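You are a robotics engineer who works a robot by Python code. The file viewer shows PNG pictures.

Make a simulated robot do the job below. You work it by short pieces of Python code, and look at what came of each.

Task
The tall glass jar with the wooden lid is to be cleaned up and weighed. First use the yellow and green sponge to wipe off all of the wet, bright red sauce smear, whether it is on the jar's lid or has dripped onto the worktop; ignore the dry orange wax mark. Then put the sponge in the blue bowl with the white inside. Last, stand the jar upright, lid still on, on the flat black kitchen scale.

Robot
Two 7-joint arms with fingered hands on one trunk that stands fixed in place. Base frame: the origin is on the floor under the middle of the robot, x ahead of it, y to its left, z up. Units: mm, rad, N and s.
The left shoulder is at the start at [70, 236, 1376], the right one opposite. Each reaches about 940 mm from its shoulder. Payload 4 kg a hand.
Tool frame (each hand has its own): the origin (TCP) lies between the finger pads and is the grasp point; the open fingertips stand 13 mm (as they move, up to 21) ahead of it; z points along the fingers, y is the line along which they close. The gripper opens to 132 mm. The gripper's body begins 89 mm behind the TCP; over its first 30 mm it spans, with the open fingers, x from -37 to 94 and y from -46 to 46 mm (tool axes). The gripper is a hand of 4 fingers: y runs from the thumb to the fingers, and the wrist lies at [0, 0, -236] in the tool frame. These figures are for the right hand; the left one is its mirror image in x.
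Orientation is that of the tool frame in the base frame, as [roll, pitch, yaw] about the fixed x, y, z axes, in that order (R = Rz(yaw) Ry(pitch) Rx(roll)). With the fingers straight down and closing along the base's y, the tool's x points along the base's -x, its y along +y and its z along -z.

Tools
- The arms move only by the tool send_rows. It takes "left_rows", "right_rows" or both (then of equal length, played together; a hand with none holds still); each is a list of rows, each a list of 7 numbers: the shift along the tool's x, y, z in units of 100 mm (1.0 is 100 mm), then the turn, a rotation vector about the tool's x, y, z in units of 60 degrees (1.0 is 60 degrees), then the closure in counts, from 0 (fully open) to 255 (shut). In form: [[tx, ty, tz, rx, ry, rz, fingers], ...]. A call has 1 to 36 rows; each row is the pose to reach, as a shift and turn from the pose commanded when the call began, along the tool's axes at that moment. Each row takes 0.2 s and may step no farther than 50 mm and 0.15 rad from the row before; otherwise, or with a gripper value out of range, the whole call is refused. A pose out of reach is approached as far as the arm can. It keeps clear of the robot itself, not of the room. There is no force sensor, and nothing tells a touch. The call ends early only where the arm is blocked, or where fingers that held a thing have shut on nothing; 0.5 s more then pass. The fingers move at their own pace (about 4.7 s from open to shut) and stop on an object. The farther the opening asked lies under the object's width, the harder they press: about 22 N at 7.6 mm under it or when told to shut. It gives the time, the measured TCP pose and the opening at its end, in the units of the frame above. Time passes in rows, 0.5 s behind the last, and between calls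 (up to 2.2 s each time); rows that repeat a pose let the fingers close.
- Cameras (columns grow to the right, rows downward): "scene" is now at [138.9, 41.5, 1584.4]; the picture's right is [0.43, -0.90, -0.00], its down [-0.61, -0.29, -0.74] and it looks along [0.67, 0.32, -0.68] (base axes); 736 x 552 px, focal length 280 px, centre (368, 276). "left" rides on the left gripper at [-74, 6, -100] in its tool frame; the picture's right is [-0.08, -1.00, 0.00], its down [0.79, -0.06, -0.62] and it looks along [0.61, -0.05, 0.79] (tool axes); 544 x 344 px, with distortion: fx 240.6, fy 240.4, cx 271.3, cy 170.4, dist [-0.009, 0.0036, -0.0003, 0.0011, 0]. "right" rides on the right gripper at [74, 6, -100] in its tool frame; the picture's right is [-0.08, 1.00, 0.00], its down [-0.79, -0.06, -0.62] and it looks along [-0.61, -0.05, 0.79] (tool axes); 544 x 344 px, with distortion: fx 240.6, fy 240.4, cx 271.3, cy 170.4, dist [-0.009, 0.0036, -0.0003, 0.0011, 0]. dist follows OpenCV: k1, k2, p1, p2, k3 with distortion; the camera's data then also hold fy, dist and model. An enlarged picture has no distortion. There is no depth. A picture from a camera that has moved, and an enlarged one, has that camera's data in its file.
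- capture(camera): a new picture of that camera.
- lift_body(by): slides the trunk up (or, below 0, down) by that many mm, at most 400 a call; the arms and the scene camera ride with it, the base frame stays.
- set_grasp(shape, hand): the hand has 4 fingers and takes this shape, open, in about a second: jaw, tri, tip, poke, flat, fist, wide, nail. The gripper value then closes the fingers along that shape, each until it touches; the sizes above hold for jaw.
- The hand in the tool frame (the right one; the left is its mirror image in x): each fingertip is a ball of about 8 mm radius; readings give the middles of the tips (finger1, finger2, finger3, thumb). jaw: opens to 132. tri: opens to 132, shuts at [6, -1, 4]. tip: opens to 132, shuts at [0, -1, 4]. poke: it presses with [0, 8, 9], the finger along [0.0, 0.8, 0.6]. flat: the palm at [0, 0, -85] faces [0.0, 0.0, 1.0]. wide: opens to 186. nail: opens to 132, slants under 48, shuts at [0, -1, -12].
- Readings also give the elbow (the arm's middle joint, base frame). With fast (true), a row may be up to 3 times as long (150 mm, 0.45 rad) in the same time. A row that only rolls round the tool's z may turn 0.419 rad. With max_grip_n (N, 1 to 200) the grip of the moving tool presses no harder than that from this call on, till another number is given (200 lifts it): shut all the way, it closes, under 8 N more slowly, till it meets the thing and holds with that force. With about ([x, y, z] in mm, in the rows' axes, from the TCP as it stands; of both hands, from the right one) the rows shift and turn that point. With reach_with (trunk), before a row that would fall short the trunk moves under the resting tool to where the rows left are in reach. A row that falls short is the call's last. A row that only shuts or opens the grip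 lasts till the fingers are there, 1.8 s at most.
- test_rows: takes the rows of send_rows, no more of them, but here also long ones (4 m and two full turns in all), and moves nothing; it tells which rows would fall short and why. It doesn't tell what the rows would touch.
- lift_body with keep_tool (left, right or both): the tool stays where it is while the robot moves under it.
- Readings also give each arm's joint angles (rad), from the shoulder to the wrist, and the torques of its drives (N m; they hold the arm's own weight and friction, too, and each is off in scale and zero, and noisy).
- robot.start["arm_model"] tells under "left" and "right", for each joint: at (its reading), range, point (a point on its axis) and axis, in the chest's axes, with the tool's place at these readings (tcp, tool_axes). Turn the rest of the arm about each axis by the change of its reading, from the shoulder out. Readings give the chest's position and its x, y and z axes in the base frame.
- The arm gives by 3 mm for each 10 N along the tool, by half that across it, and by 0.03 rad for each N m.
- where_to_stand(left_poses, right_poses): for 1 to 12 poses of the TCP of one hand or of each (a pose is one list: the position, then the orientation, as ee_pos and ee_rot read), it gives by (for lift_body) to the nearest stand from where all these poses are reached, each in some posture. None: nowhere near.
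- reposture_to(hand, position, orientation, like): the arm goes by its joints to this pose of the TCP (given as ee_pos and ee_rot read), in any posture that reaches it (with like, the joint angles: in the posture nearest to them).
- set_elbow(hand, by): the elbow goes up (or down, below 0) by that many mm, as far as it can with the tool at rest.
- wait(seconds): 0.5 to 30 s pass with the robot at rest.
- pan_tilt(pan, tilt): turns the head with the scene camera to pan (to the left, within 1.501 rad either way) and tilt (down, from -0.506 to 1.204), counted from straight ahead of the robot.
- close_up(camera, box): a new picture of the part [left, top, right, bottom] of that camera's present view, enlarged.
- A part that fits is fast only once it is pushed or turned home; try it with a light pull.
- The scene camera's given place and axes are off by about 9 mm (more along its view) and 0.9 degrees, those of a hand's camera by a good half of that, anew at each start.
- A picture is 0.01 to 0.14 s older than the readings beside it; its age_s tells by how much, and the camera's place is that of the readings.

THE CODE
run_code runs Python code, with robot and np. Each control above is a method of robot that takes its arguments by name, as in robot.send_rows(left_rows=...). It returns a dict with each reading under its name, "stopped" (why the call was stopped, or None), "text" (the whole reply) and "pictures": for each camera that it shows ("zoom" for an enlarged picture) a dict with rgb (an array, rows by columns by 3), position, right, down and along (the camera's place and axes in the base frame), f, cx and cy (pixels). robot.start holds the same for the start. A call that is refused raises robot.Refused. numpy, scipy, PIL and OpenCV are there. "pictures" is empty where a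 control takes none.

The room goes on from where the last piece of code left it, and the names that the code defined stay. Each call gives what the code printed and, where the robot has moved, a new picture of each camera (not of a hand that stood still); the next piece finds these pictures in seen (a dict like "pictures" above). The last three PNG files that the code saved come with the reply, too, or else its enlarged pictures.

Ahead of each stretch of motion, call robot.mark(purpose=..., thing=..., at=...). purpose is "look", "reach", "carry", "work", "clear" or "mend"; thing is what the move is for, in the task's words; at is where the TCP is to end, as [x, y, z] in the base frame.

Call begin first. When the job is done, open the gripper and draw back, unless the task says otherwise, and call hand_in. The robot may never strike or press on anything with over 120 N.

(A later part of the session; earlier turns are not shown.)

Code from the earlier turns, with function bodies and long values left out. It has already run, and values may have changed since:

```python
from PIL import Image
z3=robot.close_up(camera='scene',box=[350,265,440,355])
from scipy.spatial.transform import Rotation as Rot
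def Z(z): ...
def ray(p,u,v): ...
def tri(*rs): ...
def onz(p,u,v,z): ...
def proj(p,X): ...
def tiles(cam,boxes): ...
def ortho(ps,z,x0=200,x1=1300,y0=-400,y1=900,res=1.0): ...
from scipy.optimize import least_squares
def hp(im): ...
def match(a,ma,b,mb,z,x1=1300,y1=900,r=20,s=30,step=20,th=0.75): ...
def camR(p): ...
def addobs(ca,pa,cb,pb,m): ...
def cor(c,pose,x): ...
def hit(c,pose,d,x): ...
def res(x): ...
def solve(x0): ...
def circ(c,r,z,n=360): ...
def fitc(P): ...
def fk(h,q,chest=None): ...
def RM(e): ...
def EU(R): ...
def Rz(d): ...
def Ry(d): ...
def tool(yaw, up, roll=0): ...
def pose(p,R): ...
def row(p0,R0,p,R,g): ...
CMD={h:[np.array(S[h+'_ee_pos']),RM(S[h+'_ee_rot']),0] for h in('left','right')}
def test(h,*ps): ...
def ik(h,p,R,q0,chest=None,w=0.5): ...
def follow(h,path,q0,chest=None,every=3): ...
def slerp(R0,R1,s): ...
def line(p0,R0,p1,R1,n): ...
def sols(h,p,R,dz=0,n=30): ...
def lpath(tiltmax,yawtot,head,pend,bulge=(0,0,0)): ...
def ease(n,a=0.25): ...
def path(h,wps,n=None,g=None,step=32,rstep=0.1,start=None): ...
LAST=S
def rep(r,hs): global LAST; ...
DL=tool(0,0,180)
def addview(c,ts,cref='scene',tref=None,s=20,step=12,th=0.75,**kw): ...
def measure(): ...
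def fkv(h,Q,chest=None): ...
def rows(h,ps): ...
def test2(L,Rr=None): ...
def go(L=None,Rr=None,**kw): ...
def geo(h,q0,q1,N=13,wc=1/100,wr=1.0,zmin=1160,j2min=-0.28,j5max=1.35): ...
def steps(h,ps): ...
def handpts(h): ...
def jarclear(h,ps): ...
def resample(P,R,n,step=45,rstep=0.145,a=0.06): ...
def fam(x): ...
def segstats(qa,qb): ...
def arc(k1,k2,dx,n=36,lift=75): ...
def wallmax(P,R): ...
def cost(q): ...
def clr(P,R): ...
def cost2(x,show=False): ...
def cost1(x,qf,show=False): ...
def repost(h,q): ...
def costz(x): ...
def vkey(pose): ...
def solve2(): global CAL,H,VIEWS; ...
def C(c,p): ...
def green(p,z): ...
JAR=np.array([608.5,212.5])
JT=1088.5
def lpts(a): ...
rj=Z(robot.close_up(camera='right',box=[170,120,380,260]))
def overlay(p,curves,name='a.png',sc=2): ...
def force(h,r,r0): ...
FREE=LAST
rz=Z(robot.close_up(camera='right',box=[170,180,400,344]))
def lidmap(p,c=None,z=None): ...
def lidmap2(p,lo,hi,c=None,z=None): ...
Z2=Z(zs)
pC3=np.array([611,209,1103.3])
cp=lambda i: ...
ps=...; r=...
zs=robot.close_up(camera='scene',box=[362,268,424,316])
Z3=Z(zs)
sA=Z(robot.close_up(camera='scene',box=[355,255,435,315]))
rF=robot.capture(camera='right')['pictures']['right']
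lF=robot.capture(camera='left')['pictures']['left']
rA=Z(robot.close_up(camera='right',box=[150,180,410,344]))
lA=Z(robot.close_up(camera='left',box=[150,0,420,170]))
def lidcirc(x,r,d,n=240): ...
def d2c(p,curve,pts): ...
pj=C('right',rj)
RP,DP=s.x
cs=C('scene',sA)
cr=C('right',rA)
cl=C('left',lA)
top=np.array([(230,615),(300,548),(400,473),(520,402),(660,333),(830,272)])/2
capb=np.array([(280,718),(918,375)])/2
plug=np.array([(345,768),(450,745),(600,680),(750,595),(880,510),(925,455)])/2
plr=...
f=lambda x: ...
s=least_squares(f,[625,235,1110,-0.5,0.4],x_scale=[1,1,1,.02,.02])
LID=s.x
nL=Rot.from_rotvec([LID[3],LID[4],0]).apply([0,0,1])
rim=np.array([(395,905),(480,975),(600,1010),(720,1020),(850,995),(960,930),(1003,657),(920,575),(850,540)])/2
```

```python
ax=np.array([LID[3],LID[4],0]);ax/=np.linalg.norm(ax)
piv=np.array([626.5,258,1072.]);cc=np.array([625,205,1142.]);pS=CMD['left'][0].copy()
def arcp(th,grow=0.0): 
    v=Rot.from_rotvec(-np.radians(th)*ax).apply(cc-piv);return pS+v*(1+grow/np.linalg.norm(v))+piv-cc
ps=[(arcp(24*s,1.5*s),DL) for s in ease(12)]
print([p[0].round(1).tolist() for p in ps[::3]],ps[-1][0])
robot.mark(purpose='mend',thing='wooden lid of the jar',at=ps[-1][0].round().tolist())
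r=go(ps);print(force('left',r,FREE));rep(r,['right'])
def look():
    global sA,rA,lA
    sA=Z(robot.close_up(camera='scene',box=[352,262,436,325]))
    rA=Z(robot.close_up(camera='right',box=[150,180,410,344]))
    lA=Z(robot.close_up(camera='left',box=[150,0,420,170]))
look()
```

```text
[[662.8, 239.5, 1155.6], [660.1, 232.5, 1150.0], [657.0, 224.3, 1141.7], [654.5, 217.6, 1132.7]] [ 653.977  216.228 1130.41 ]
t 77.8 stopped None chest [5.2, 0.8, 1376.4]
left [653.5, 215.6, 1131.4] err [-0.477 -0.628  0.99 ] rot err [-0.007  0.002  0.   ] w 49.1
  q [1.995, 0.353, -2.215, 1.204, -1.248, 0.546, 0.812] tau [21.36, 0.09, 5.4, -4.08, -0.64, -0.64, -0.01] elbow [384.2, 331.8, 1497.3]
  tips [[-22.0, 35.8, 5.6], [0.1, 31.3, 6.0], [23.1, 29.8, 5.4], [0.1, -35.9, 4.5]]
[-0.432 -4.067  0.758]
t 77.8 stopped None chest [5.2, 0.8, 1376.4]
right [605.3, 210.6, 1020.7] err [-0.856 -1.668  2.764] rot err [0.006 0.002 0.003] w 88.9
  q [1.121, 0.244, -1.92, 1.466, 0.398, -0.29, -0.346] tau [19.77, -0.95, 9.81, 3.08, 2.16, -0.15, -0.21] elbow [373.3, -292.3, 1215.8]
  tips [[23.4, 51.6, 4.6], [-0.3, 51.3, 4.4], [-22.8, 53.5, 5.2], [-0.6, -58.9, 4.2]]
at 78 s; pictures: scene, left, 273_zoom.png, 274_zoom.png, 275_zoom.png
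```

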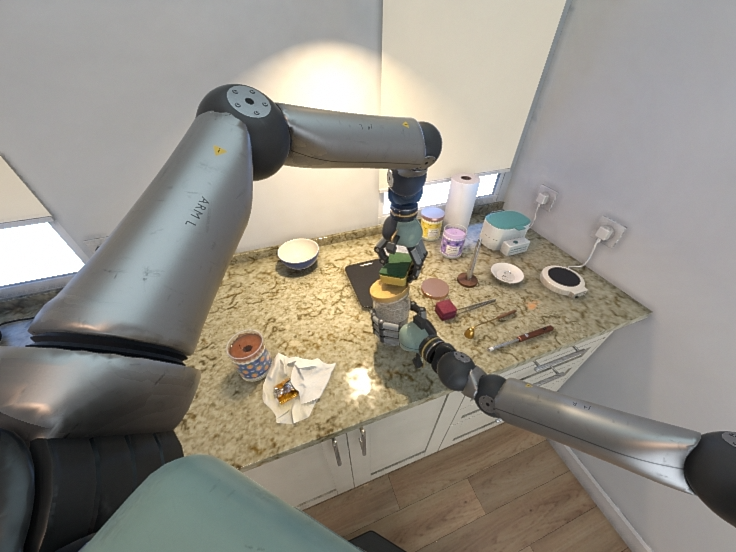

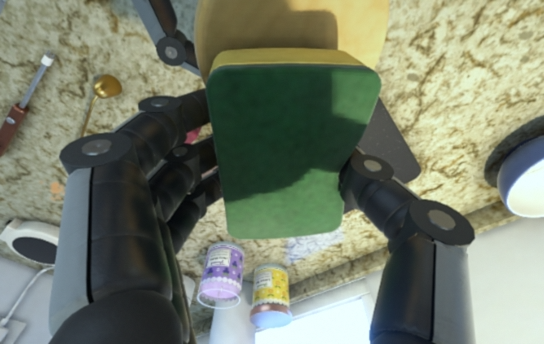

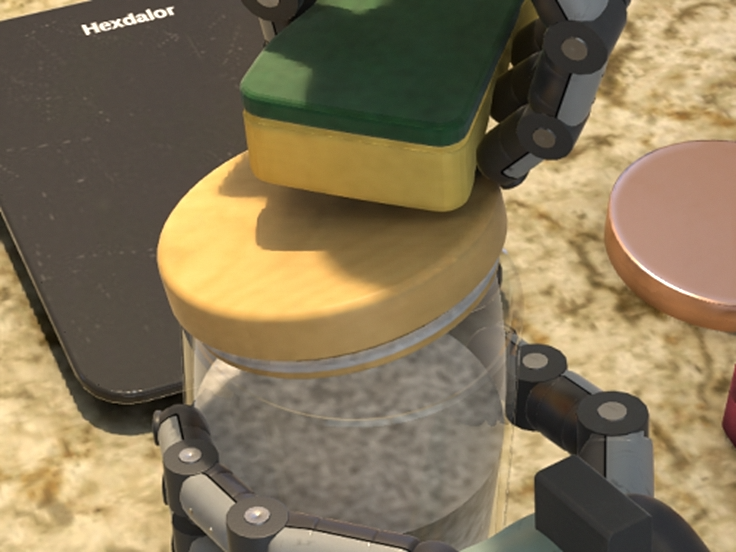

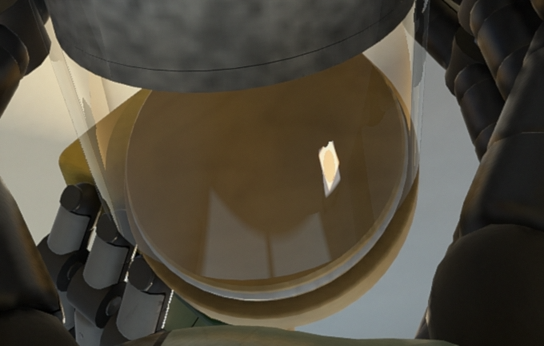

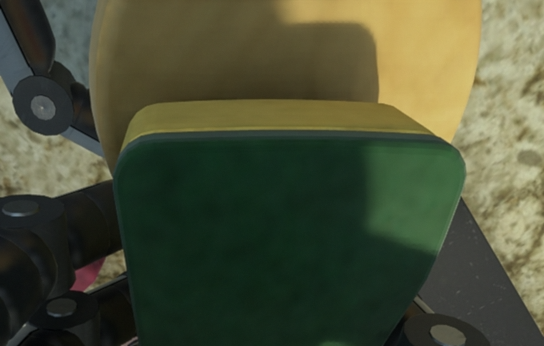

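```python
ps=[(arcp(24+13*s,1.5+5.5*s*s),DL) for s in ease(8)]
print(ps[-1][0])
robot.mark(purpose='mend',thing='wooden lid of the jar',at=ps[-1][0].round().tolist())
r=go(ps);print(force('left',r,FREE));rep(r,['right']);look()
```

```text
[ 650.197  203.538 1113.957]
t 79.8 stopped None chest [5.1, 0.7, 1376.6]
left [650.6, 203.0, 1113.8] err [ 0.403 -0.538 -0.157] rot err [-0.004  0.    -0.003] w 47.6
  q [1.979, 0.335, -2.229, 1.23, -1.203, 0.531, 0.864] tau [22.41, -0.95, 6.35, -4.01, -0.39, -0.15, -0.01] elbow [387.3, 324.2, 1493.3]
  tips [[-22.9, 33.9, 5.7], [0.1, 31.3, 6.0], [23.1, 29.8, 5.4], [0.1, -35.9, 4.5]]
[ 0.24  -2.206 -1.127]
t 79.8 stopped None chest [5.1, 0.7, 1376.6]
right [605.4, 208.2, 1018.8] err [-0.756 -4.068  0.864] rot err [0.008 0.007 0.004] w 88.8
  q [1.119, 0.248, -1.92, 1.468, 0.4, -0.291, -0.342] tau [18.33, -1.41, 8.57, 2.97, 1.32, -0.12, -0.36] elbow [375.5, -293.2, 1216.7]
  tips [[23.4, 51.6, 4.6], [-0.3, 51.3, 4.4], [-22.8, 53.5, 5.2], [0.6, -59.1, 3.9]]
at 80 s; pictures: scene, left, 278_zoom.png, 279_zoom.png, 280_zoom.png
```

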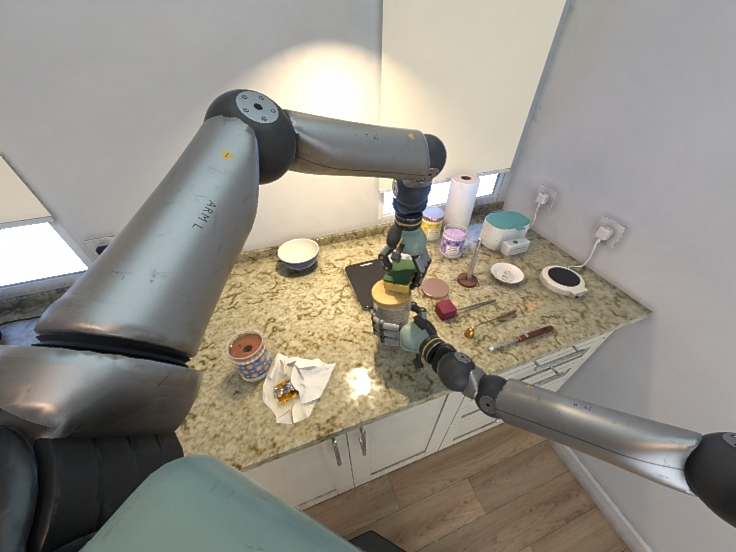

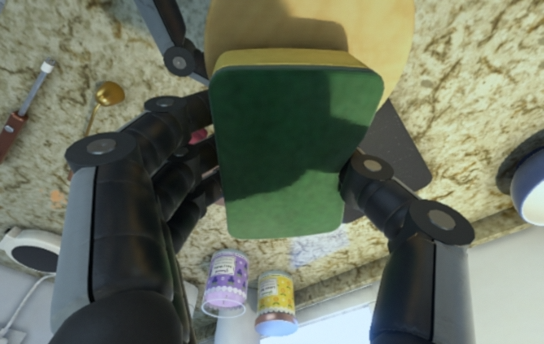

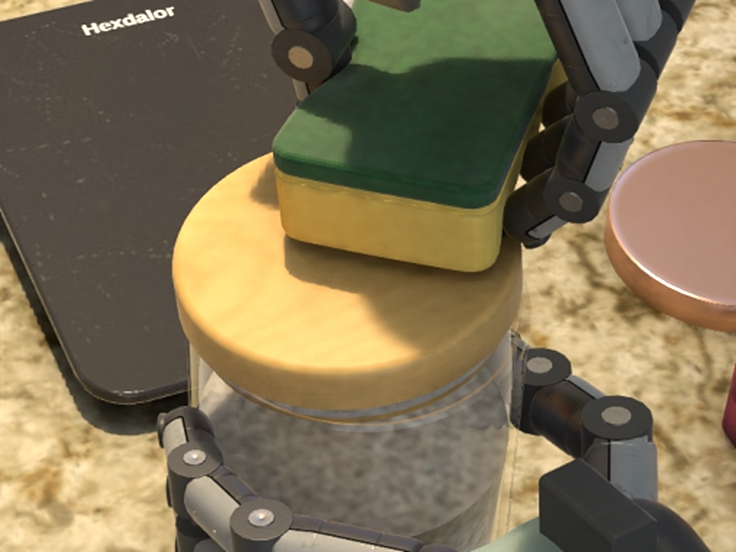

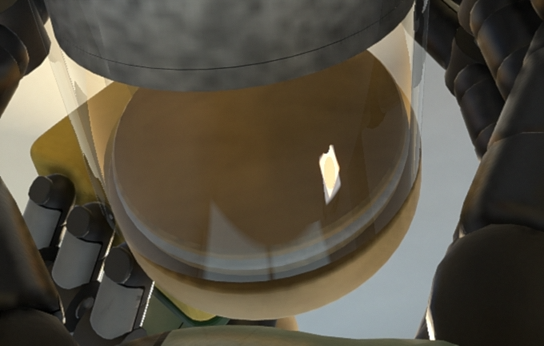

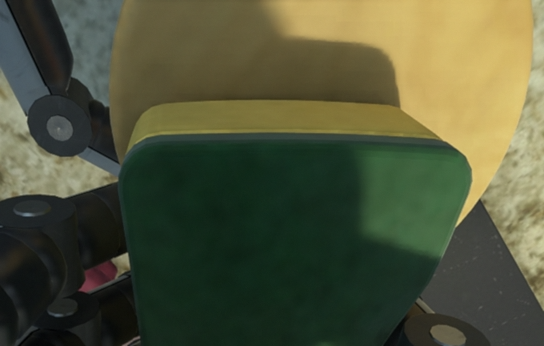

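```python
cs=C('scene',sA);cr=C('right',rA);cl=C('left',lA)
top=[(173,258),(182,222),(210,185),(245,163),(270,153),(521,255)]
capb=[(180,320),(215,370),(270,400),(340,410),(410,397),(470,365),(512,320)]
topl=[(533,30),(528,90),(510,150),(480,200),(457,227),(112,70),(111,115),(117,165)]
topr=[(140,270),(200,308),(270,319),(340,303),(395,258),(420,200)]
f=lambda x:np.r_[d2c(cs,lidcirc(x,48.7,0.7),top),d2c(cs,lidcirc(x,49.3,15),capb),d2c(cl,lidcirc(x,48.9,0.7),topl),d2c(cr,lidcirc(x,49,1),topr)]
s=least_squares(f,[609,214,1090,-0.05,0.02],x_scale=[1,1,1,.02,.02]);LID2=s.x;print(LID2,s.fun.round(1),np.degrees(np.hypot(*LID2[3:])))
overlay(cs,[lidcirc(LID2,49,0.5,90),lidcirc(LID2,49.3,15,90),circ(JAR,49.3,JT-15,90)],'a.png')
overlay(cr,[circ(JAR,49.3,JT-15,90),circ(JAR,49.3,JT-1,90)],'c.png')
```

```text
[ 608.446  216.286 1093.351   -0.071    0.024] [1.  3.  2.4 2.8 2.7 5.7 2.1 1.7 3.6 2.4 1.6 4.1 1.7 3.4 2.6 3.1 1.8 1.2 2.9 2.3 1.3 4.9 0.1 0.8 0.5 0.8 0.9] 4.295564065333948
at 80 s; pictures: a.png, c.png
```

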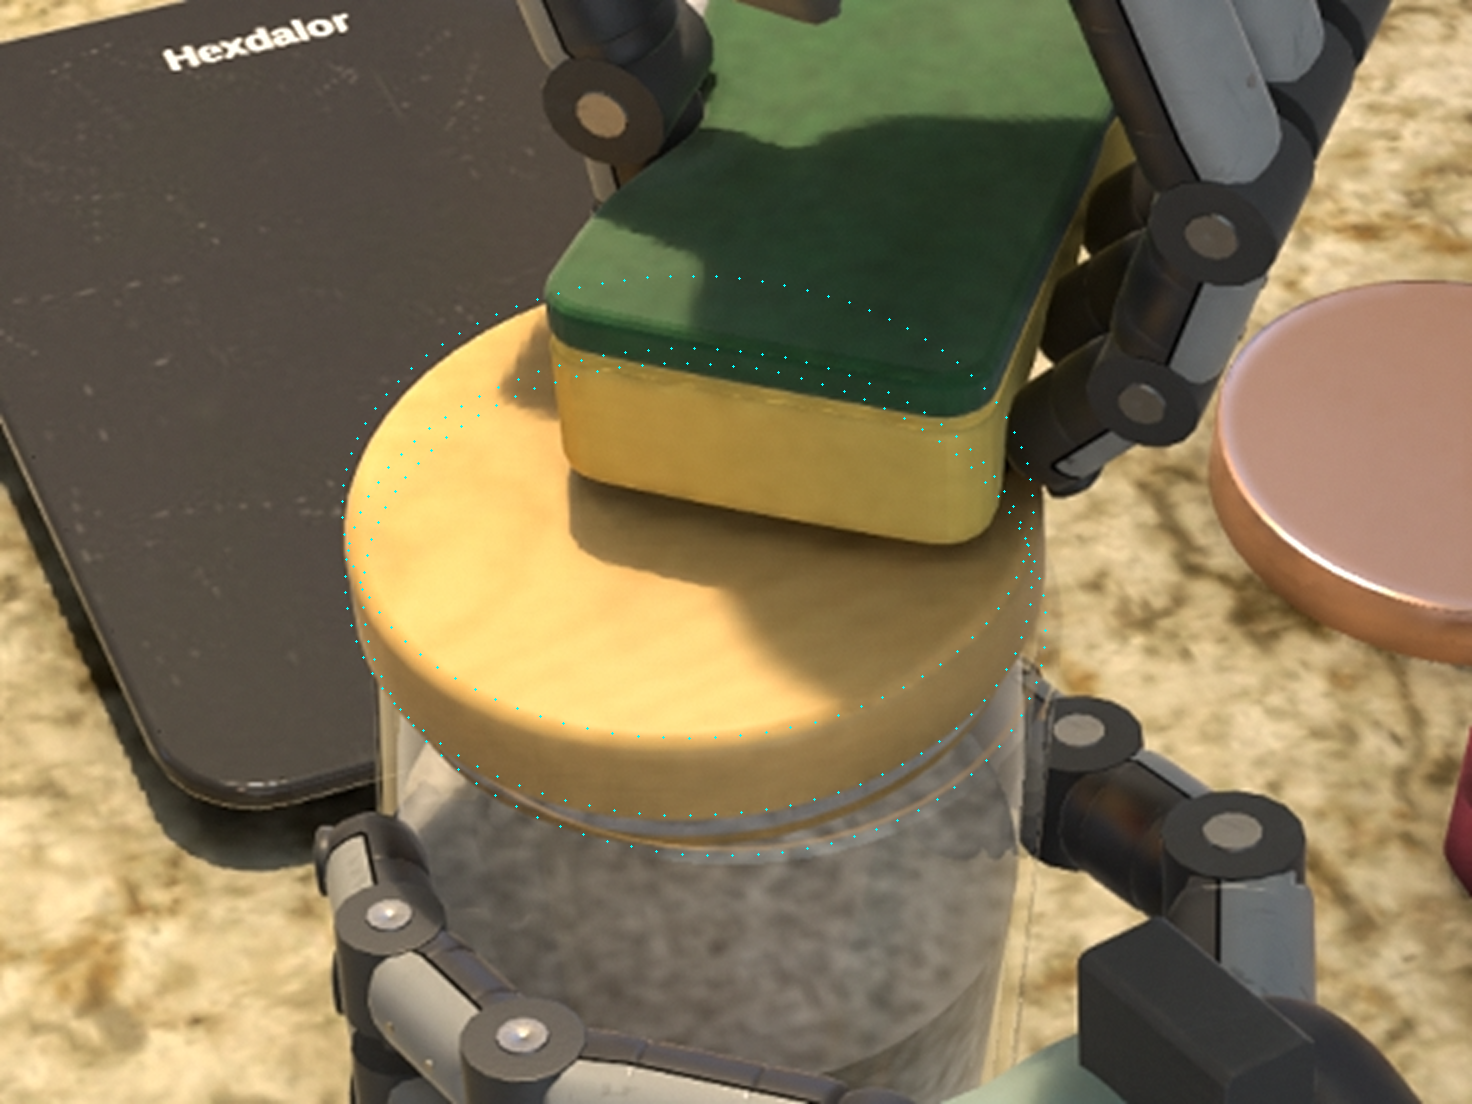

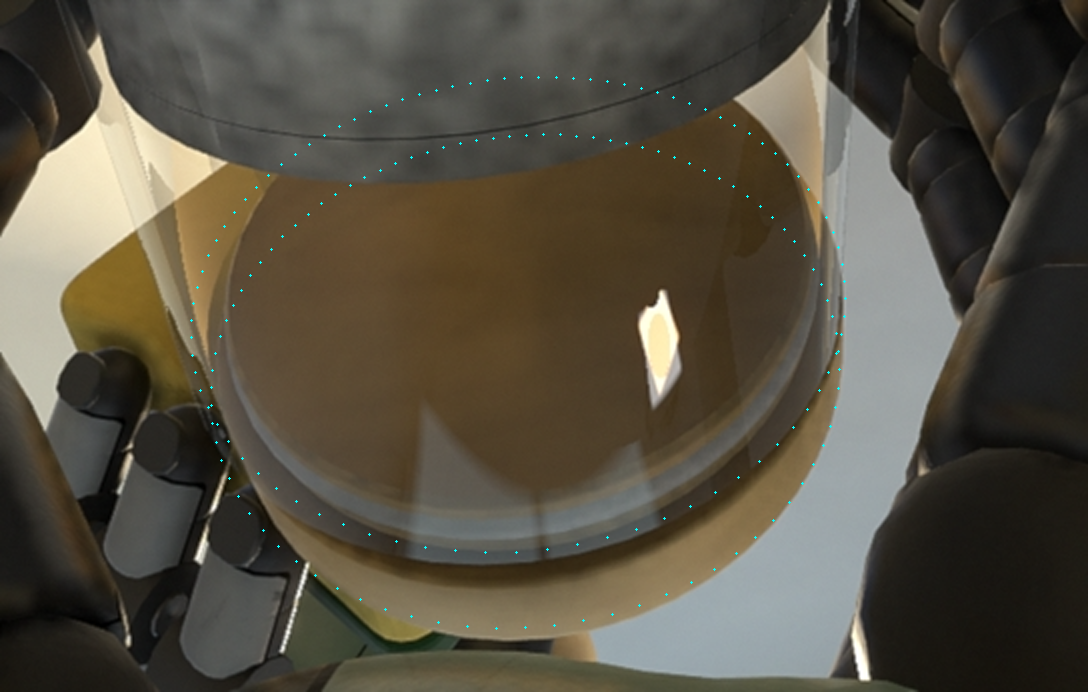

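```python
p0=CMD['left'][0].copy()
robot.mark(purpose='mend',thing='wooden lid of the jar',at=[609,209,1128])
ps=[(p0+d,DL) for d in ([0.5,-2,0.3],[1.5,-5,1],[2.5,-8,3],[2.5,-10,8],[0,-10,14])]
r=go(ps);print(force('left',r,FREE));look()
```

```text
t 81.3 stopped None chest [5.1, 0.6, 1376.6]
left [650.6, 193.3, 1128.0] err [ 0.403 -0.238  0.043] rot err [-0.002  0.    -0.004] w 46.8
  q [1.997, 0.319, -2.217, 1.225, -1.225, 0.545, 0.867] tau [22.8, -1.15, 7.26, -3.99, -0.07, 0.05, 0.02] elbow [385.0, 323.2, 1497.5]
  tips [[-23.5, 31.5, 6.1], [0.1, 31.3, 6.0], [23.1, 29.8, 5.4], [0.1, -35.9, 4.5]]
[ 0.133 -0.819 -2.045]
at 81 s; pictures: scene, left, 283_zoom.png, 284_zoom.png, 285_zoom.png
```

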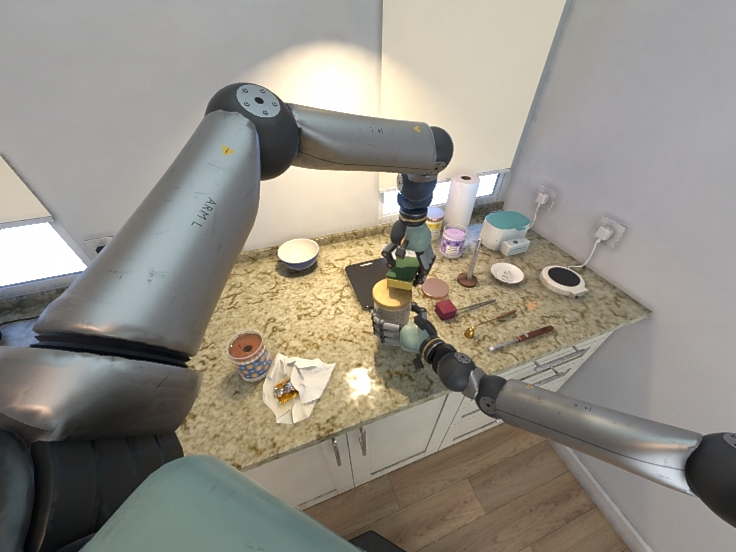

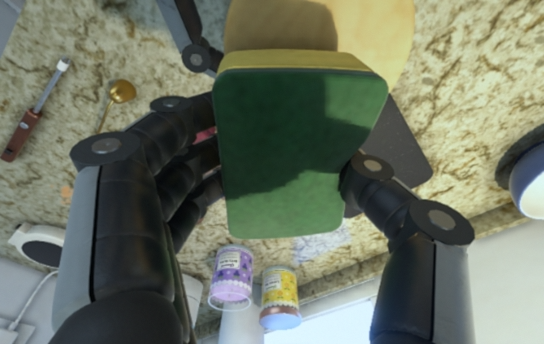

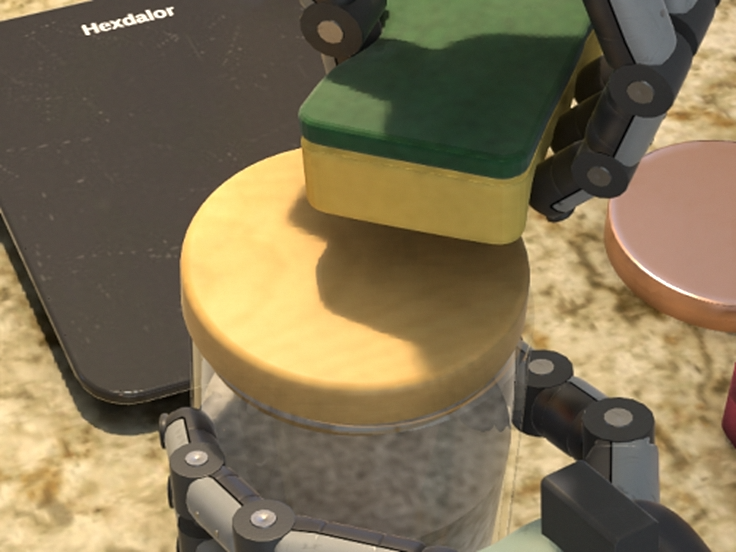

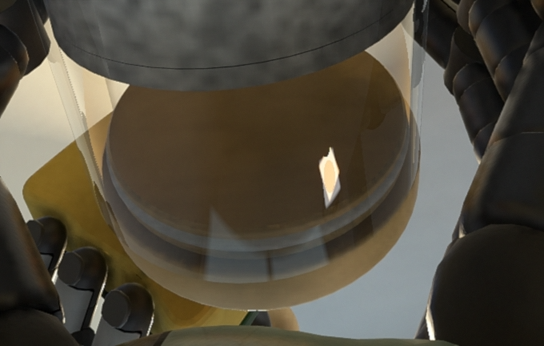

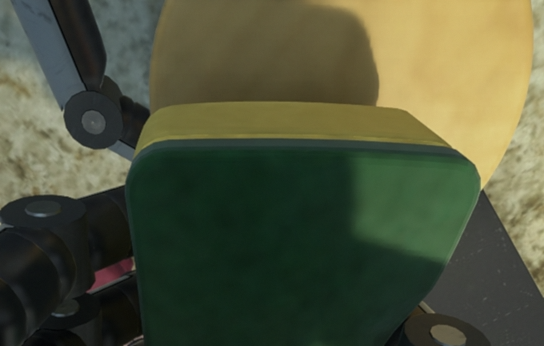

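```python
Z4=Z(robot.close_up(camera='scene',box=[362,268,424,316]))
rz2=Z(robot.close_up(camera='right',box=[170,180,400,344]))
overlay(C('scene',Z2),[circ(JAR,49.3,JT-15,90),circ(JAR,49,JT-.5,90)],'t1.png',1);overlay(C('scene',Z4),[circ(JAR,49.3,JT-15,90),circ(JAR,49,JT-.5,90)],'t2.png',1)
A_=np.hstack([np.array(Image.open('t1.png')),np.array(Image.open('t2.png'))])
Image.fromarray(A_).save('a.png')
Image.fromarray(np.hstack([rz['rgb'],rz2['rgb']])).resize((1632,519),Image.BICUBIC).save('b.png')
Image.fromarray(np.hstack([lidmap2(C('scene',Z(z3)),0.55,0.95),lidmap2(C('scene',Z4),0.55,0.95)])).save('c.png')
```

```text
hue pct [0.01  0.073 0.761 0.888 0.93 ]
hue pct [0.584 0.605 0.684 0.772 0.825]
at 81 s; pictures: a.png, b.png, c.png
```

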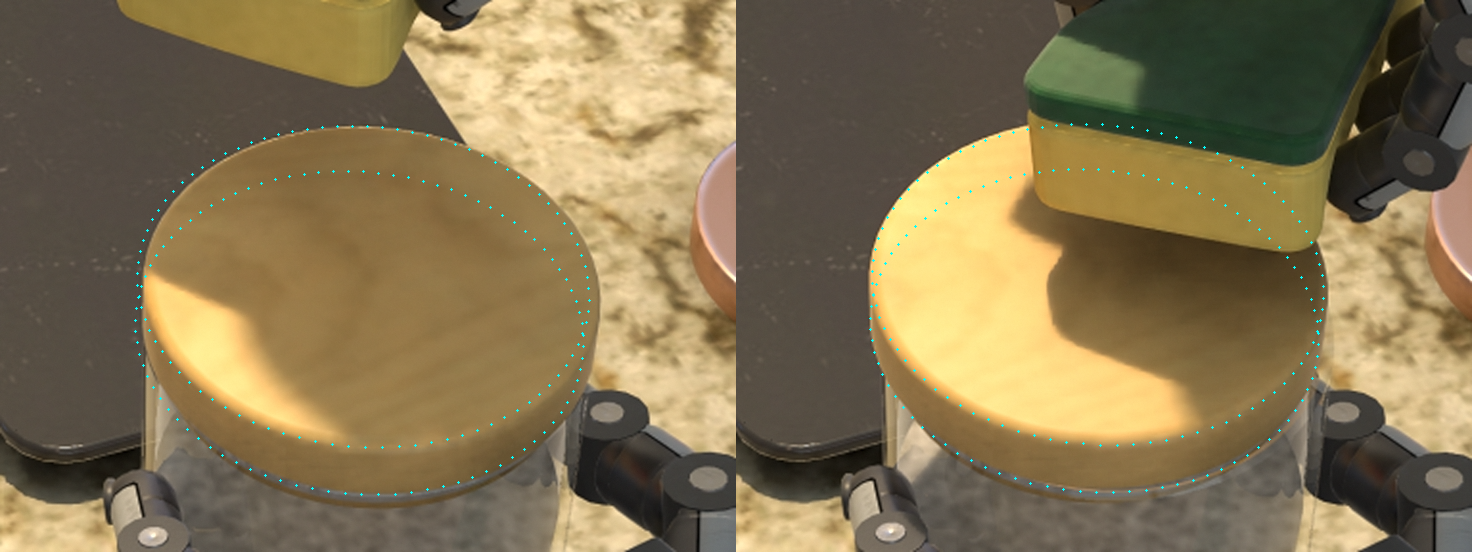

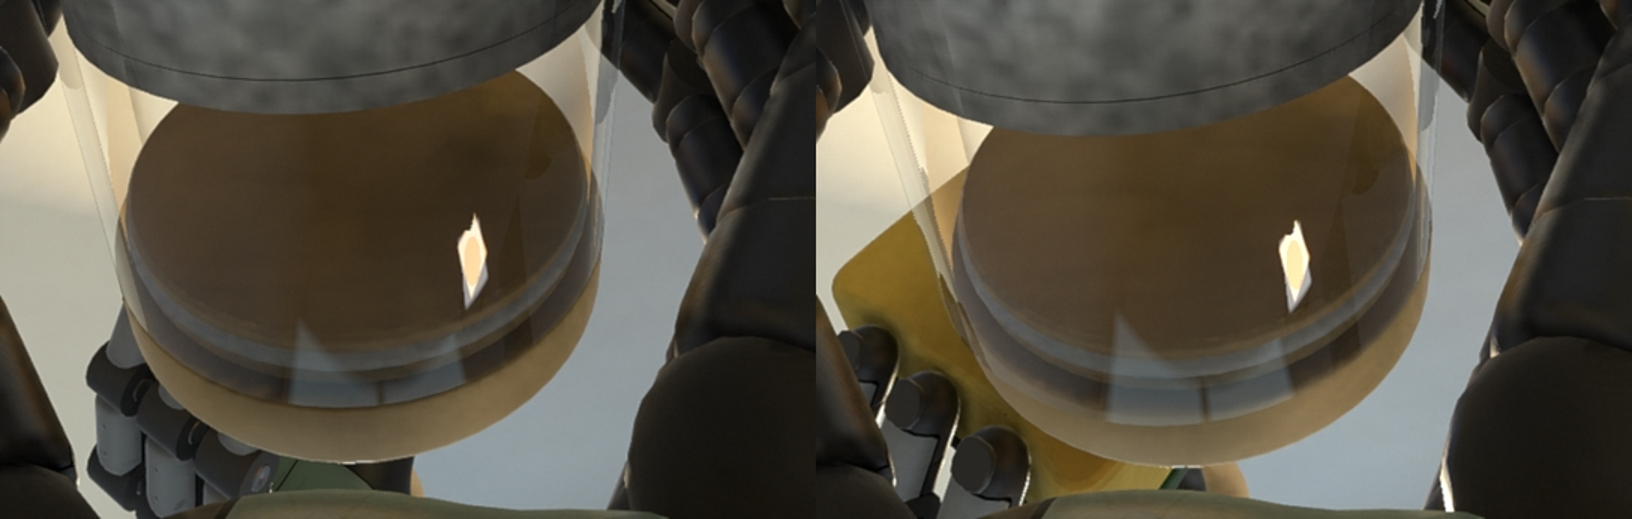

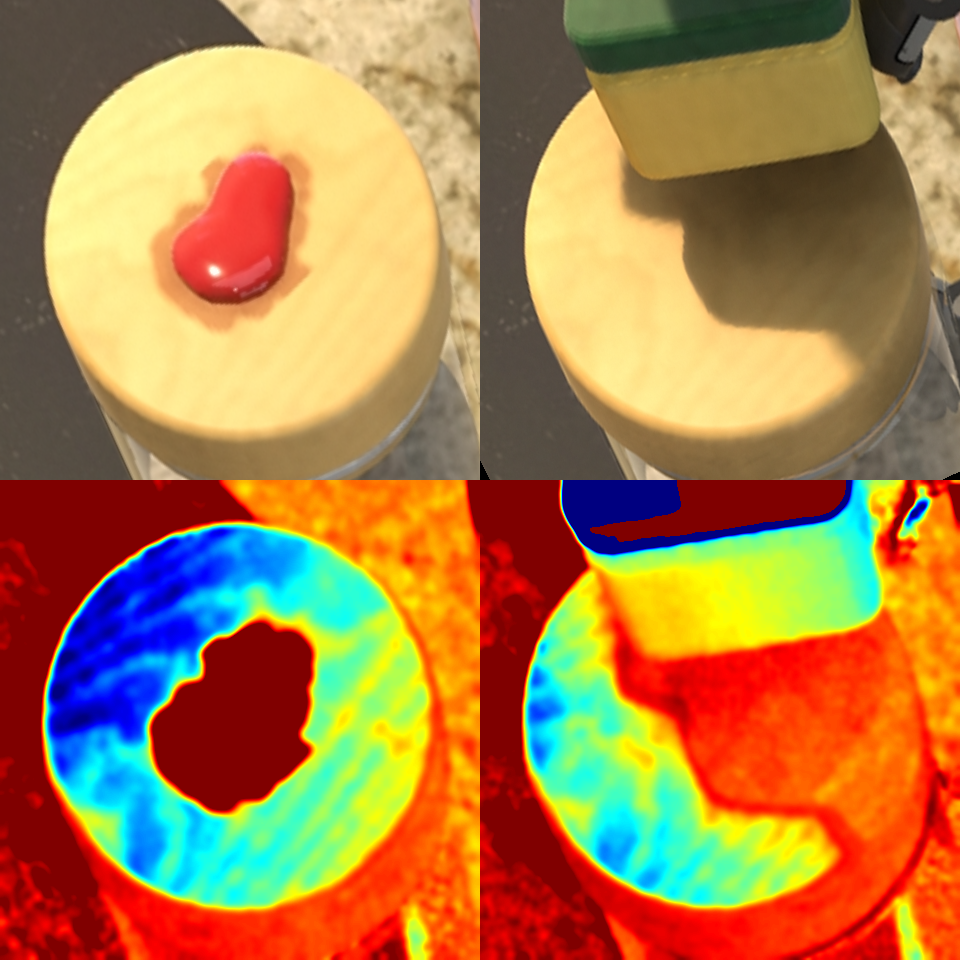

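```python
FREE2=LAST
pP=np.array([608.3,211.0,1096.])
robot.mark(purpose='mend',thing='wooden lid of the jar',at=pP.tolist())
ps=[(np.array(p,float),DL) for p in ([645,196,1130],[633,202,1131],[620,208,1129],[612,212,1123],[609.2,212.8,1116],[609,212.6,1111],[608.6,211.8,1108],[608.3,211,1105],[608.3,211,1102],[608.3,211,1099],pP)]
r=go(ps);print(force('left',r,FREE));rep(r,['right']);look()
```

```text
t 83.8 stopped None chest [4.7, -0.7, 1374.8]
left [609.4, 209.2, 1104.8] err [ 1.1 -1.8  8.8] rot err [-0.008 -0.005 -0.003] w 47.3
  q [1.993, 0.466, -2.168, 1.457, -1.203, 0.414, 0.955] tau [10.2, -2.46, 2.36, -0.6, -0.63, -0.07, 0.11] elbow [372.2, 365.8, 1491.4]
  tips [[-22.8, 30.7, 4.7], [-0.2, 30.8, 5.3], [22.7, 30.0, 5.0], [0.1, -35.9, 4.5]]
[ 1.093 -1.286 18.745]
t 83.8 stopped None chest [4.7, -0.7, 1374.8]
right [605.1, 207.3, 1018.4] err [-1.056 -4.968  0.464] rot err [0.01  0.013 0.002] w 88.9
  q [1.115, 0.248, -1.918, 1.461, 0.396, -0.286, -0.335] tau [19.16, -5.19, 9.66, 5.09, 1.78, 0.92, -0.54] elbow [376.6, -290.4, 1216.9]
  tips [[23.4, 51.6, 4.6], [0.1, 52.2, 6.1], [-23.5, 51.5, 4.5], [0.6, -59.1, 3.9]]
at 84 s; pictures: scene, left, 290_zoom.png, 291_zoom.png, 292_zoom.png
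```

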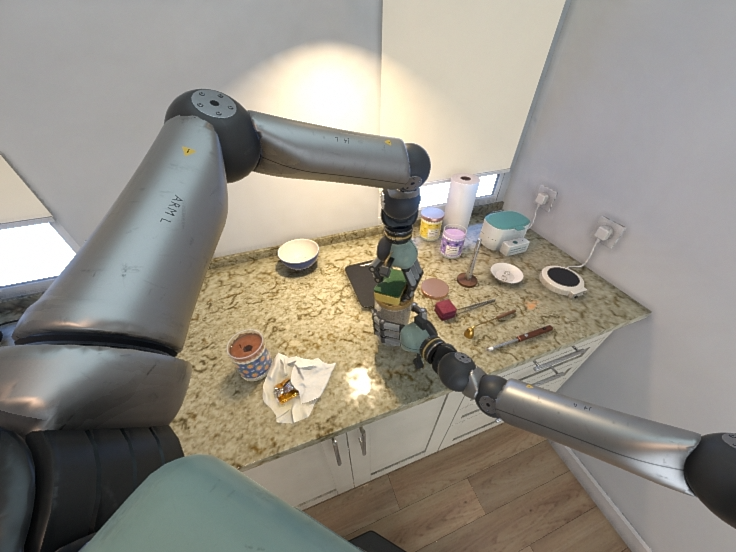

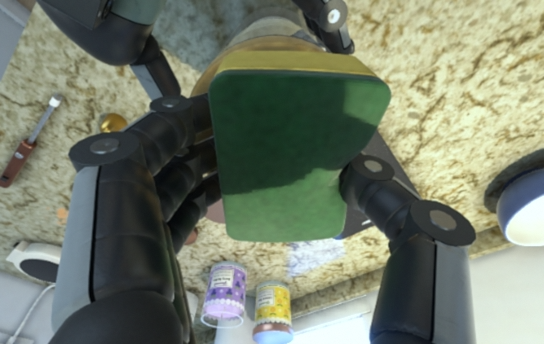

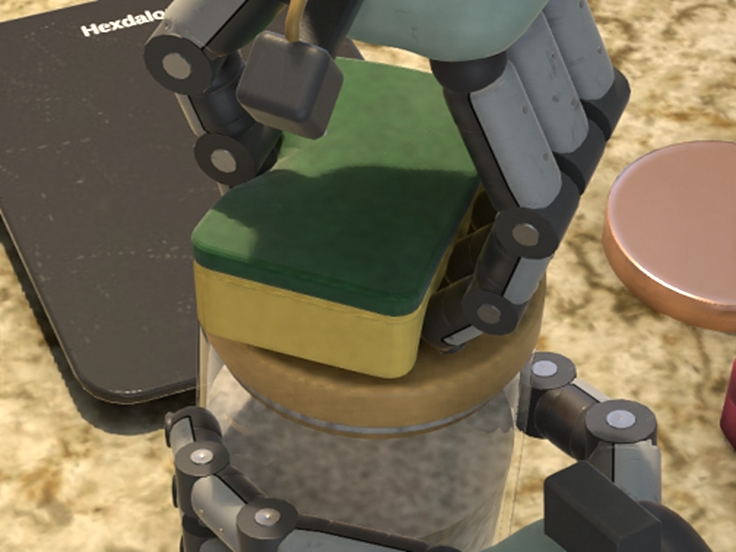

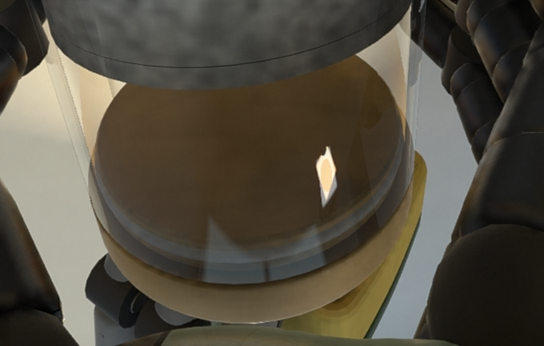

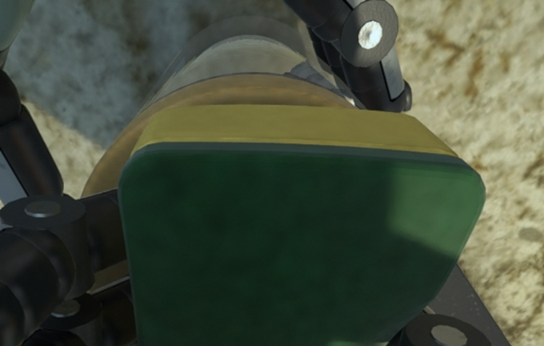

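```python
rz3=Z(robot.close_up(camera='right',box=[170,180,400,344]))
Z5=Z(robot.close_up(camera='scene',box=[362,275,424,323]))
def big(p,s=2.5): return np.array(Image.fromarray(p['rgb']).resize((int(p['rgb'].shape[1]*s),int(p['rgb'].shape[0]*s)),Image.BICUBIC))
gam=lambda a:(255*(a/255.)**0.65).astype(np.uint8)
Image.fromarray(gam(big(rz))).save('a.png');Image.fromarray(gam(big(rz3))).save('b.png');Image.fromarray(big(Z5,1.8)).save('c.png')
```

```text
at 84 s; pictures: a.png, b.png, c.png
```

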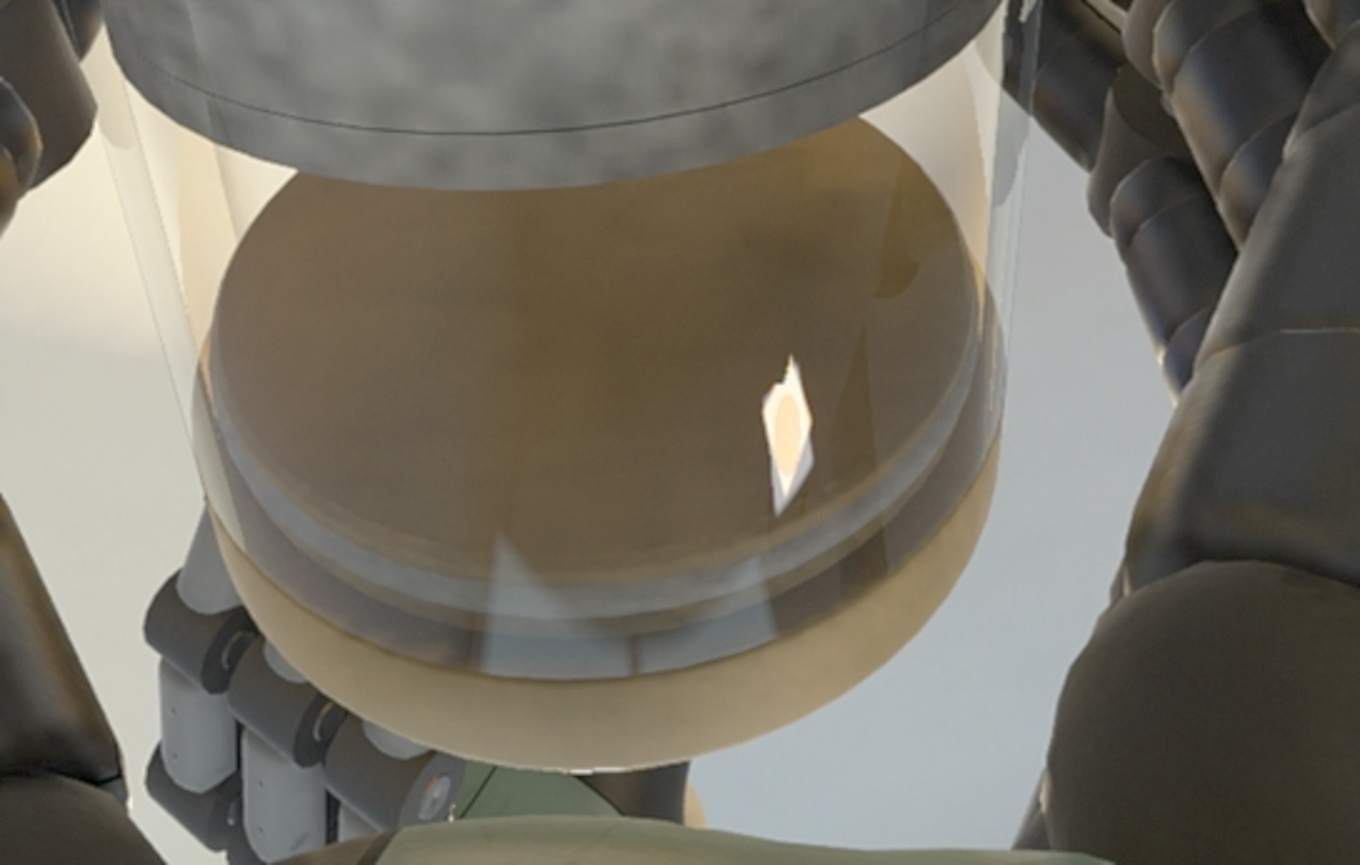

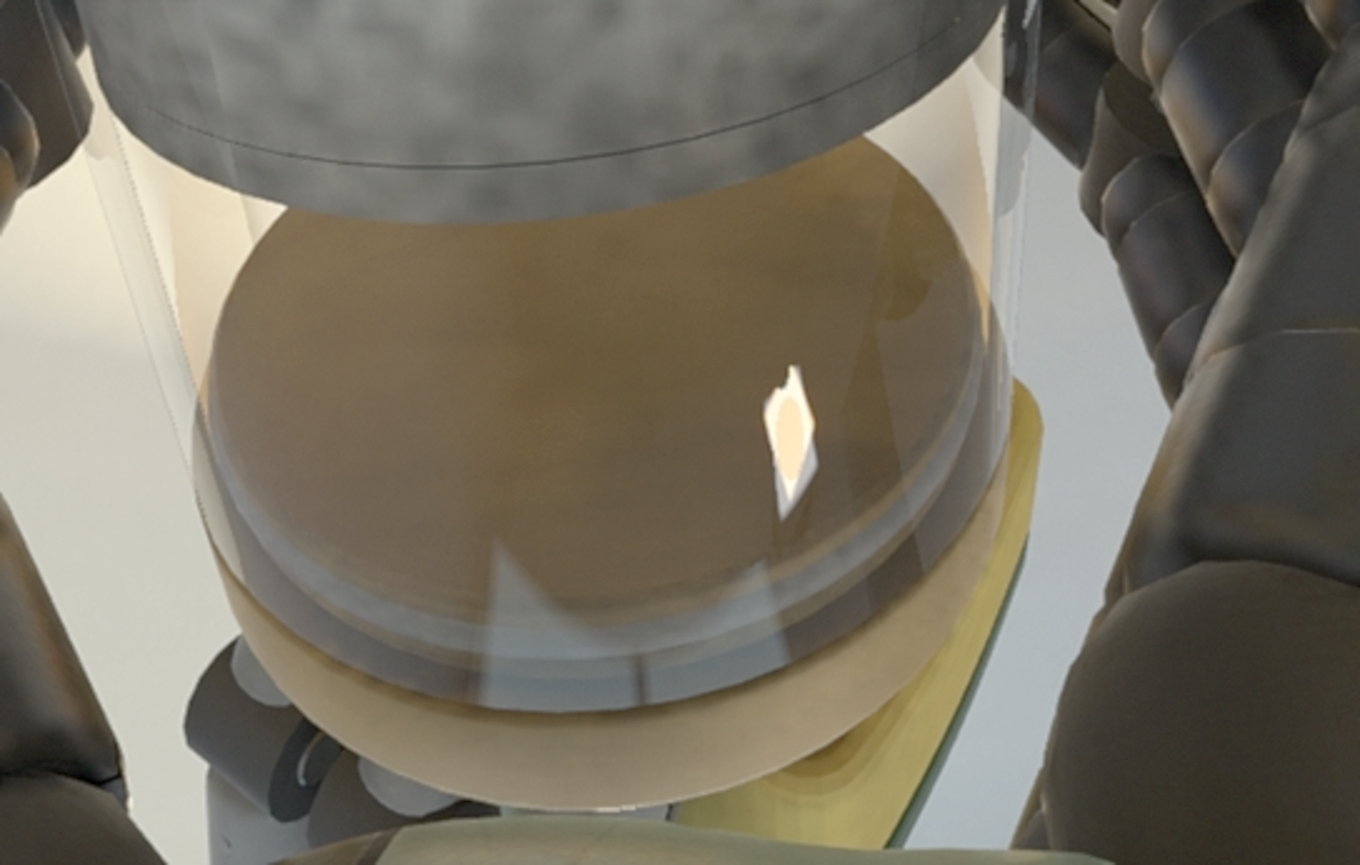

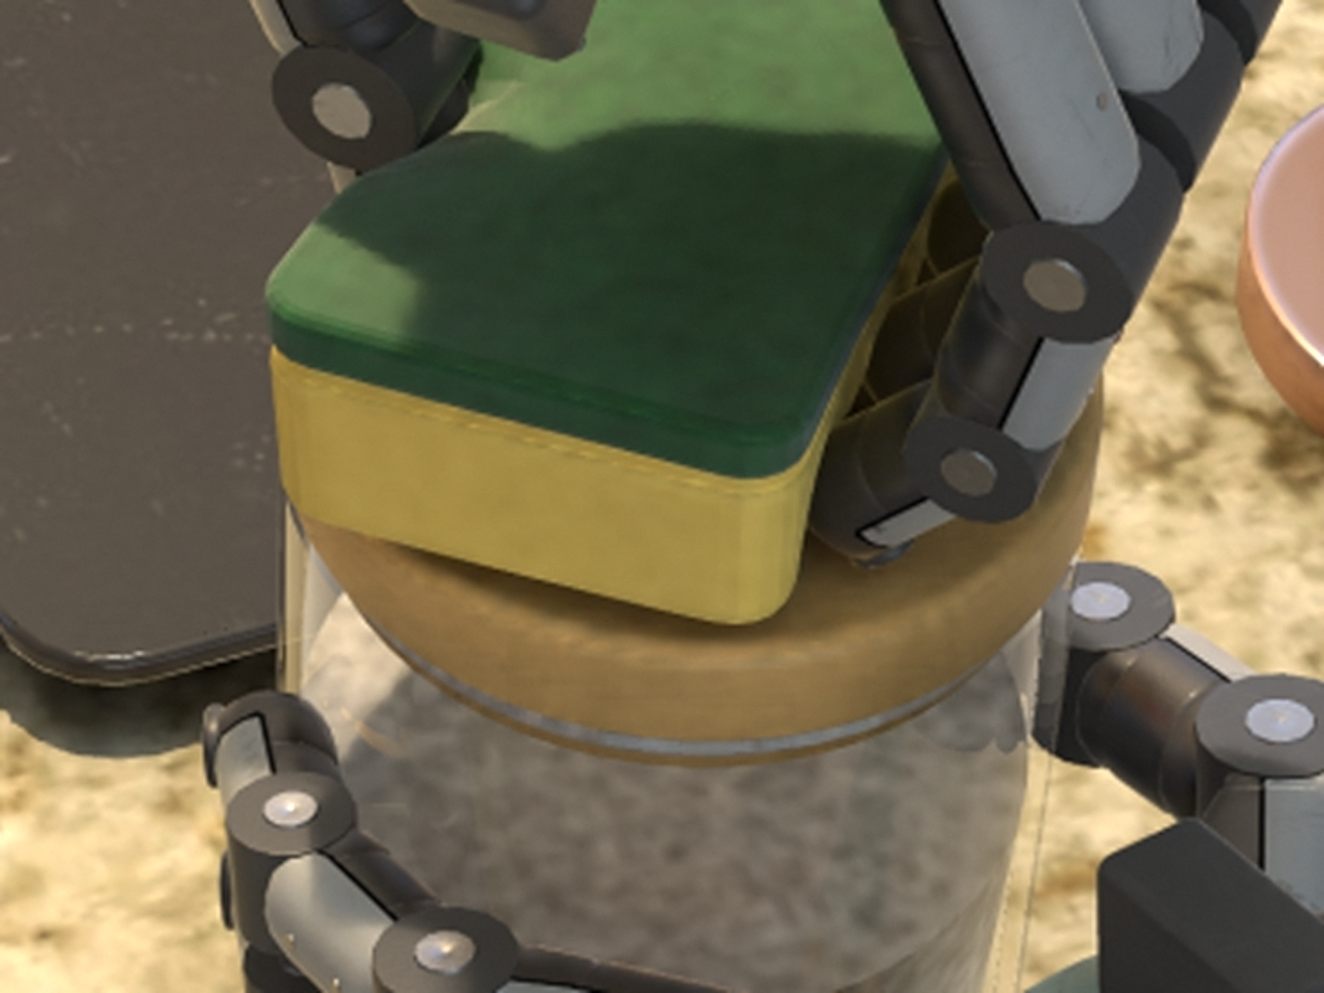

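```python
pV=np.array([655,385,1150.]);RV=tool(0,0,180)
print(test2([([608.3,211,1135],DL),(pV,RV)]).split('\n')[0])
ps=[(np.array([608.8,210,z]),DL) for z in (1093,1090.5,1090.5,1096,1103,1111,1121)]
ps+=path('left',[([614,232,1145],DL),(pV,RV)],start=[np.array([609,211,1128.]),DL,155],n=8)
print(steps('left',ps),test2(ps).split('\n')[0])
robot.mark(purpose='carry',thing='yellow and green sponge',at=pV.tolist())
r=go(ps);rep(r,['right'])
Z6=Z(robot.close_up(camera='scene',box=[362,268,424,316]))
rz4=Z(robot.close_up(camera='right',box=[170,180,400,344]))
lz=Z(robot.close_up(camera='left',box=[40,0,240,126]))
```

```text
every row is in reach
(np.float64(33.4), 0.0) every row is in reach
t 87.8 stopped None chest [5.7, 0.6, 1373.5]
left [655.7, 387.3, 1149.7] err [ 0.7  2.3 -0.3] rot err [-0.002  0.001 -0.004] w 48.0
  q [2.065, 0.529, -2.424, 1.066, -1.253, 0.648, 0.457] tau [22.05, -4.42, 6.15, -4.53, -0.1, 0.06, 0.08] elbow [355.4, 391.2, 1498.5]
  tips [[-22.1, 30.9, 6.3], [-0.2, 30.2, 5.6], [22.7, 30.0, 5.0], [0.2, -36.8, 3.9]]
t 87.8 stopped None chest [5.7, 0.6, 1373.5]
right [603.8, 207.7, 1018.8] err [-2.356 -4.568  0.864] rot err [0.006 0.009 0.005] w 89.1
  q [1.121, 0.251, -1.918, 1.473, 0.396, -0.291, -0.342] tau [20.76, -3.61, 10.82, 3.68, 2.47, 0.36, -0.37] elbow [373.7, -291.6, 1217.3]
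  tips [[22.9, 50.4, 4.7], [0.1, 52.2, 6.1], [-23.3, 51.5, 6.2], [0.6, -59.1, 3.9]]
at 88 s; pictures: scene, left, 299_zoom.png, 300_zoom.png, 301_zoom.png
```

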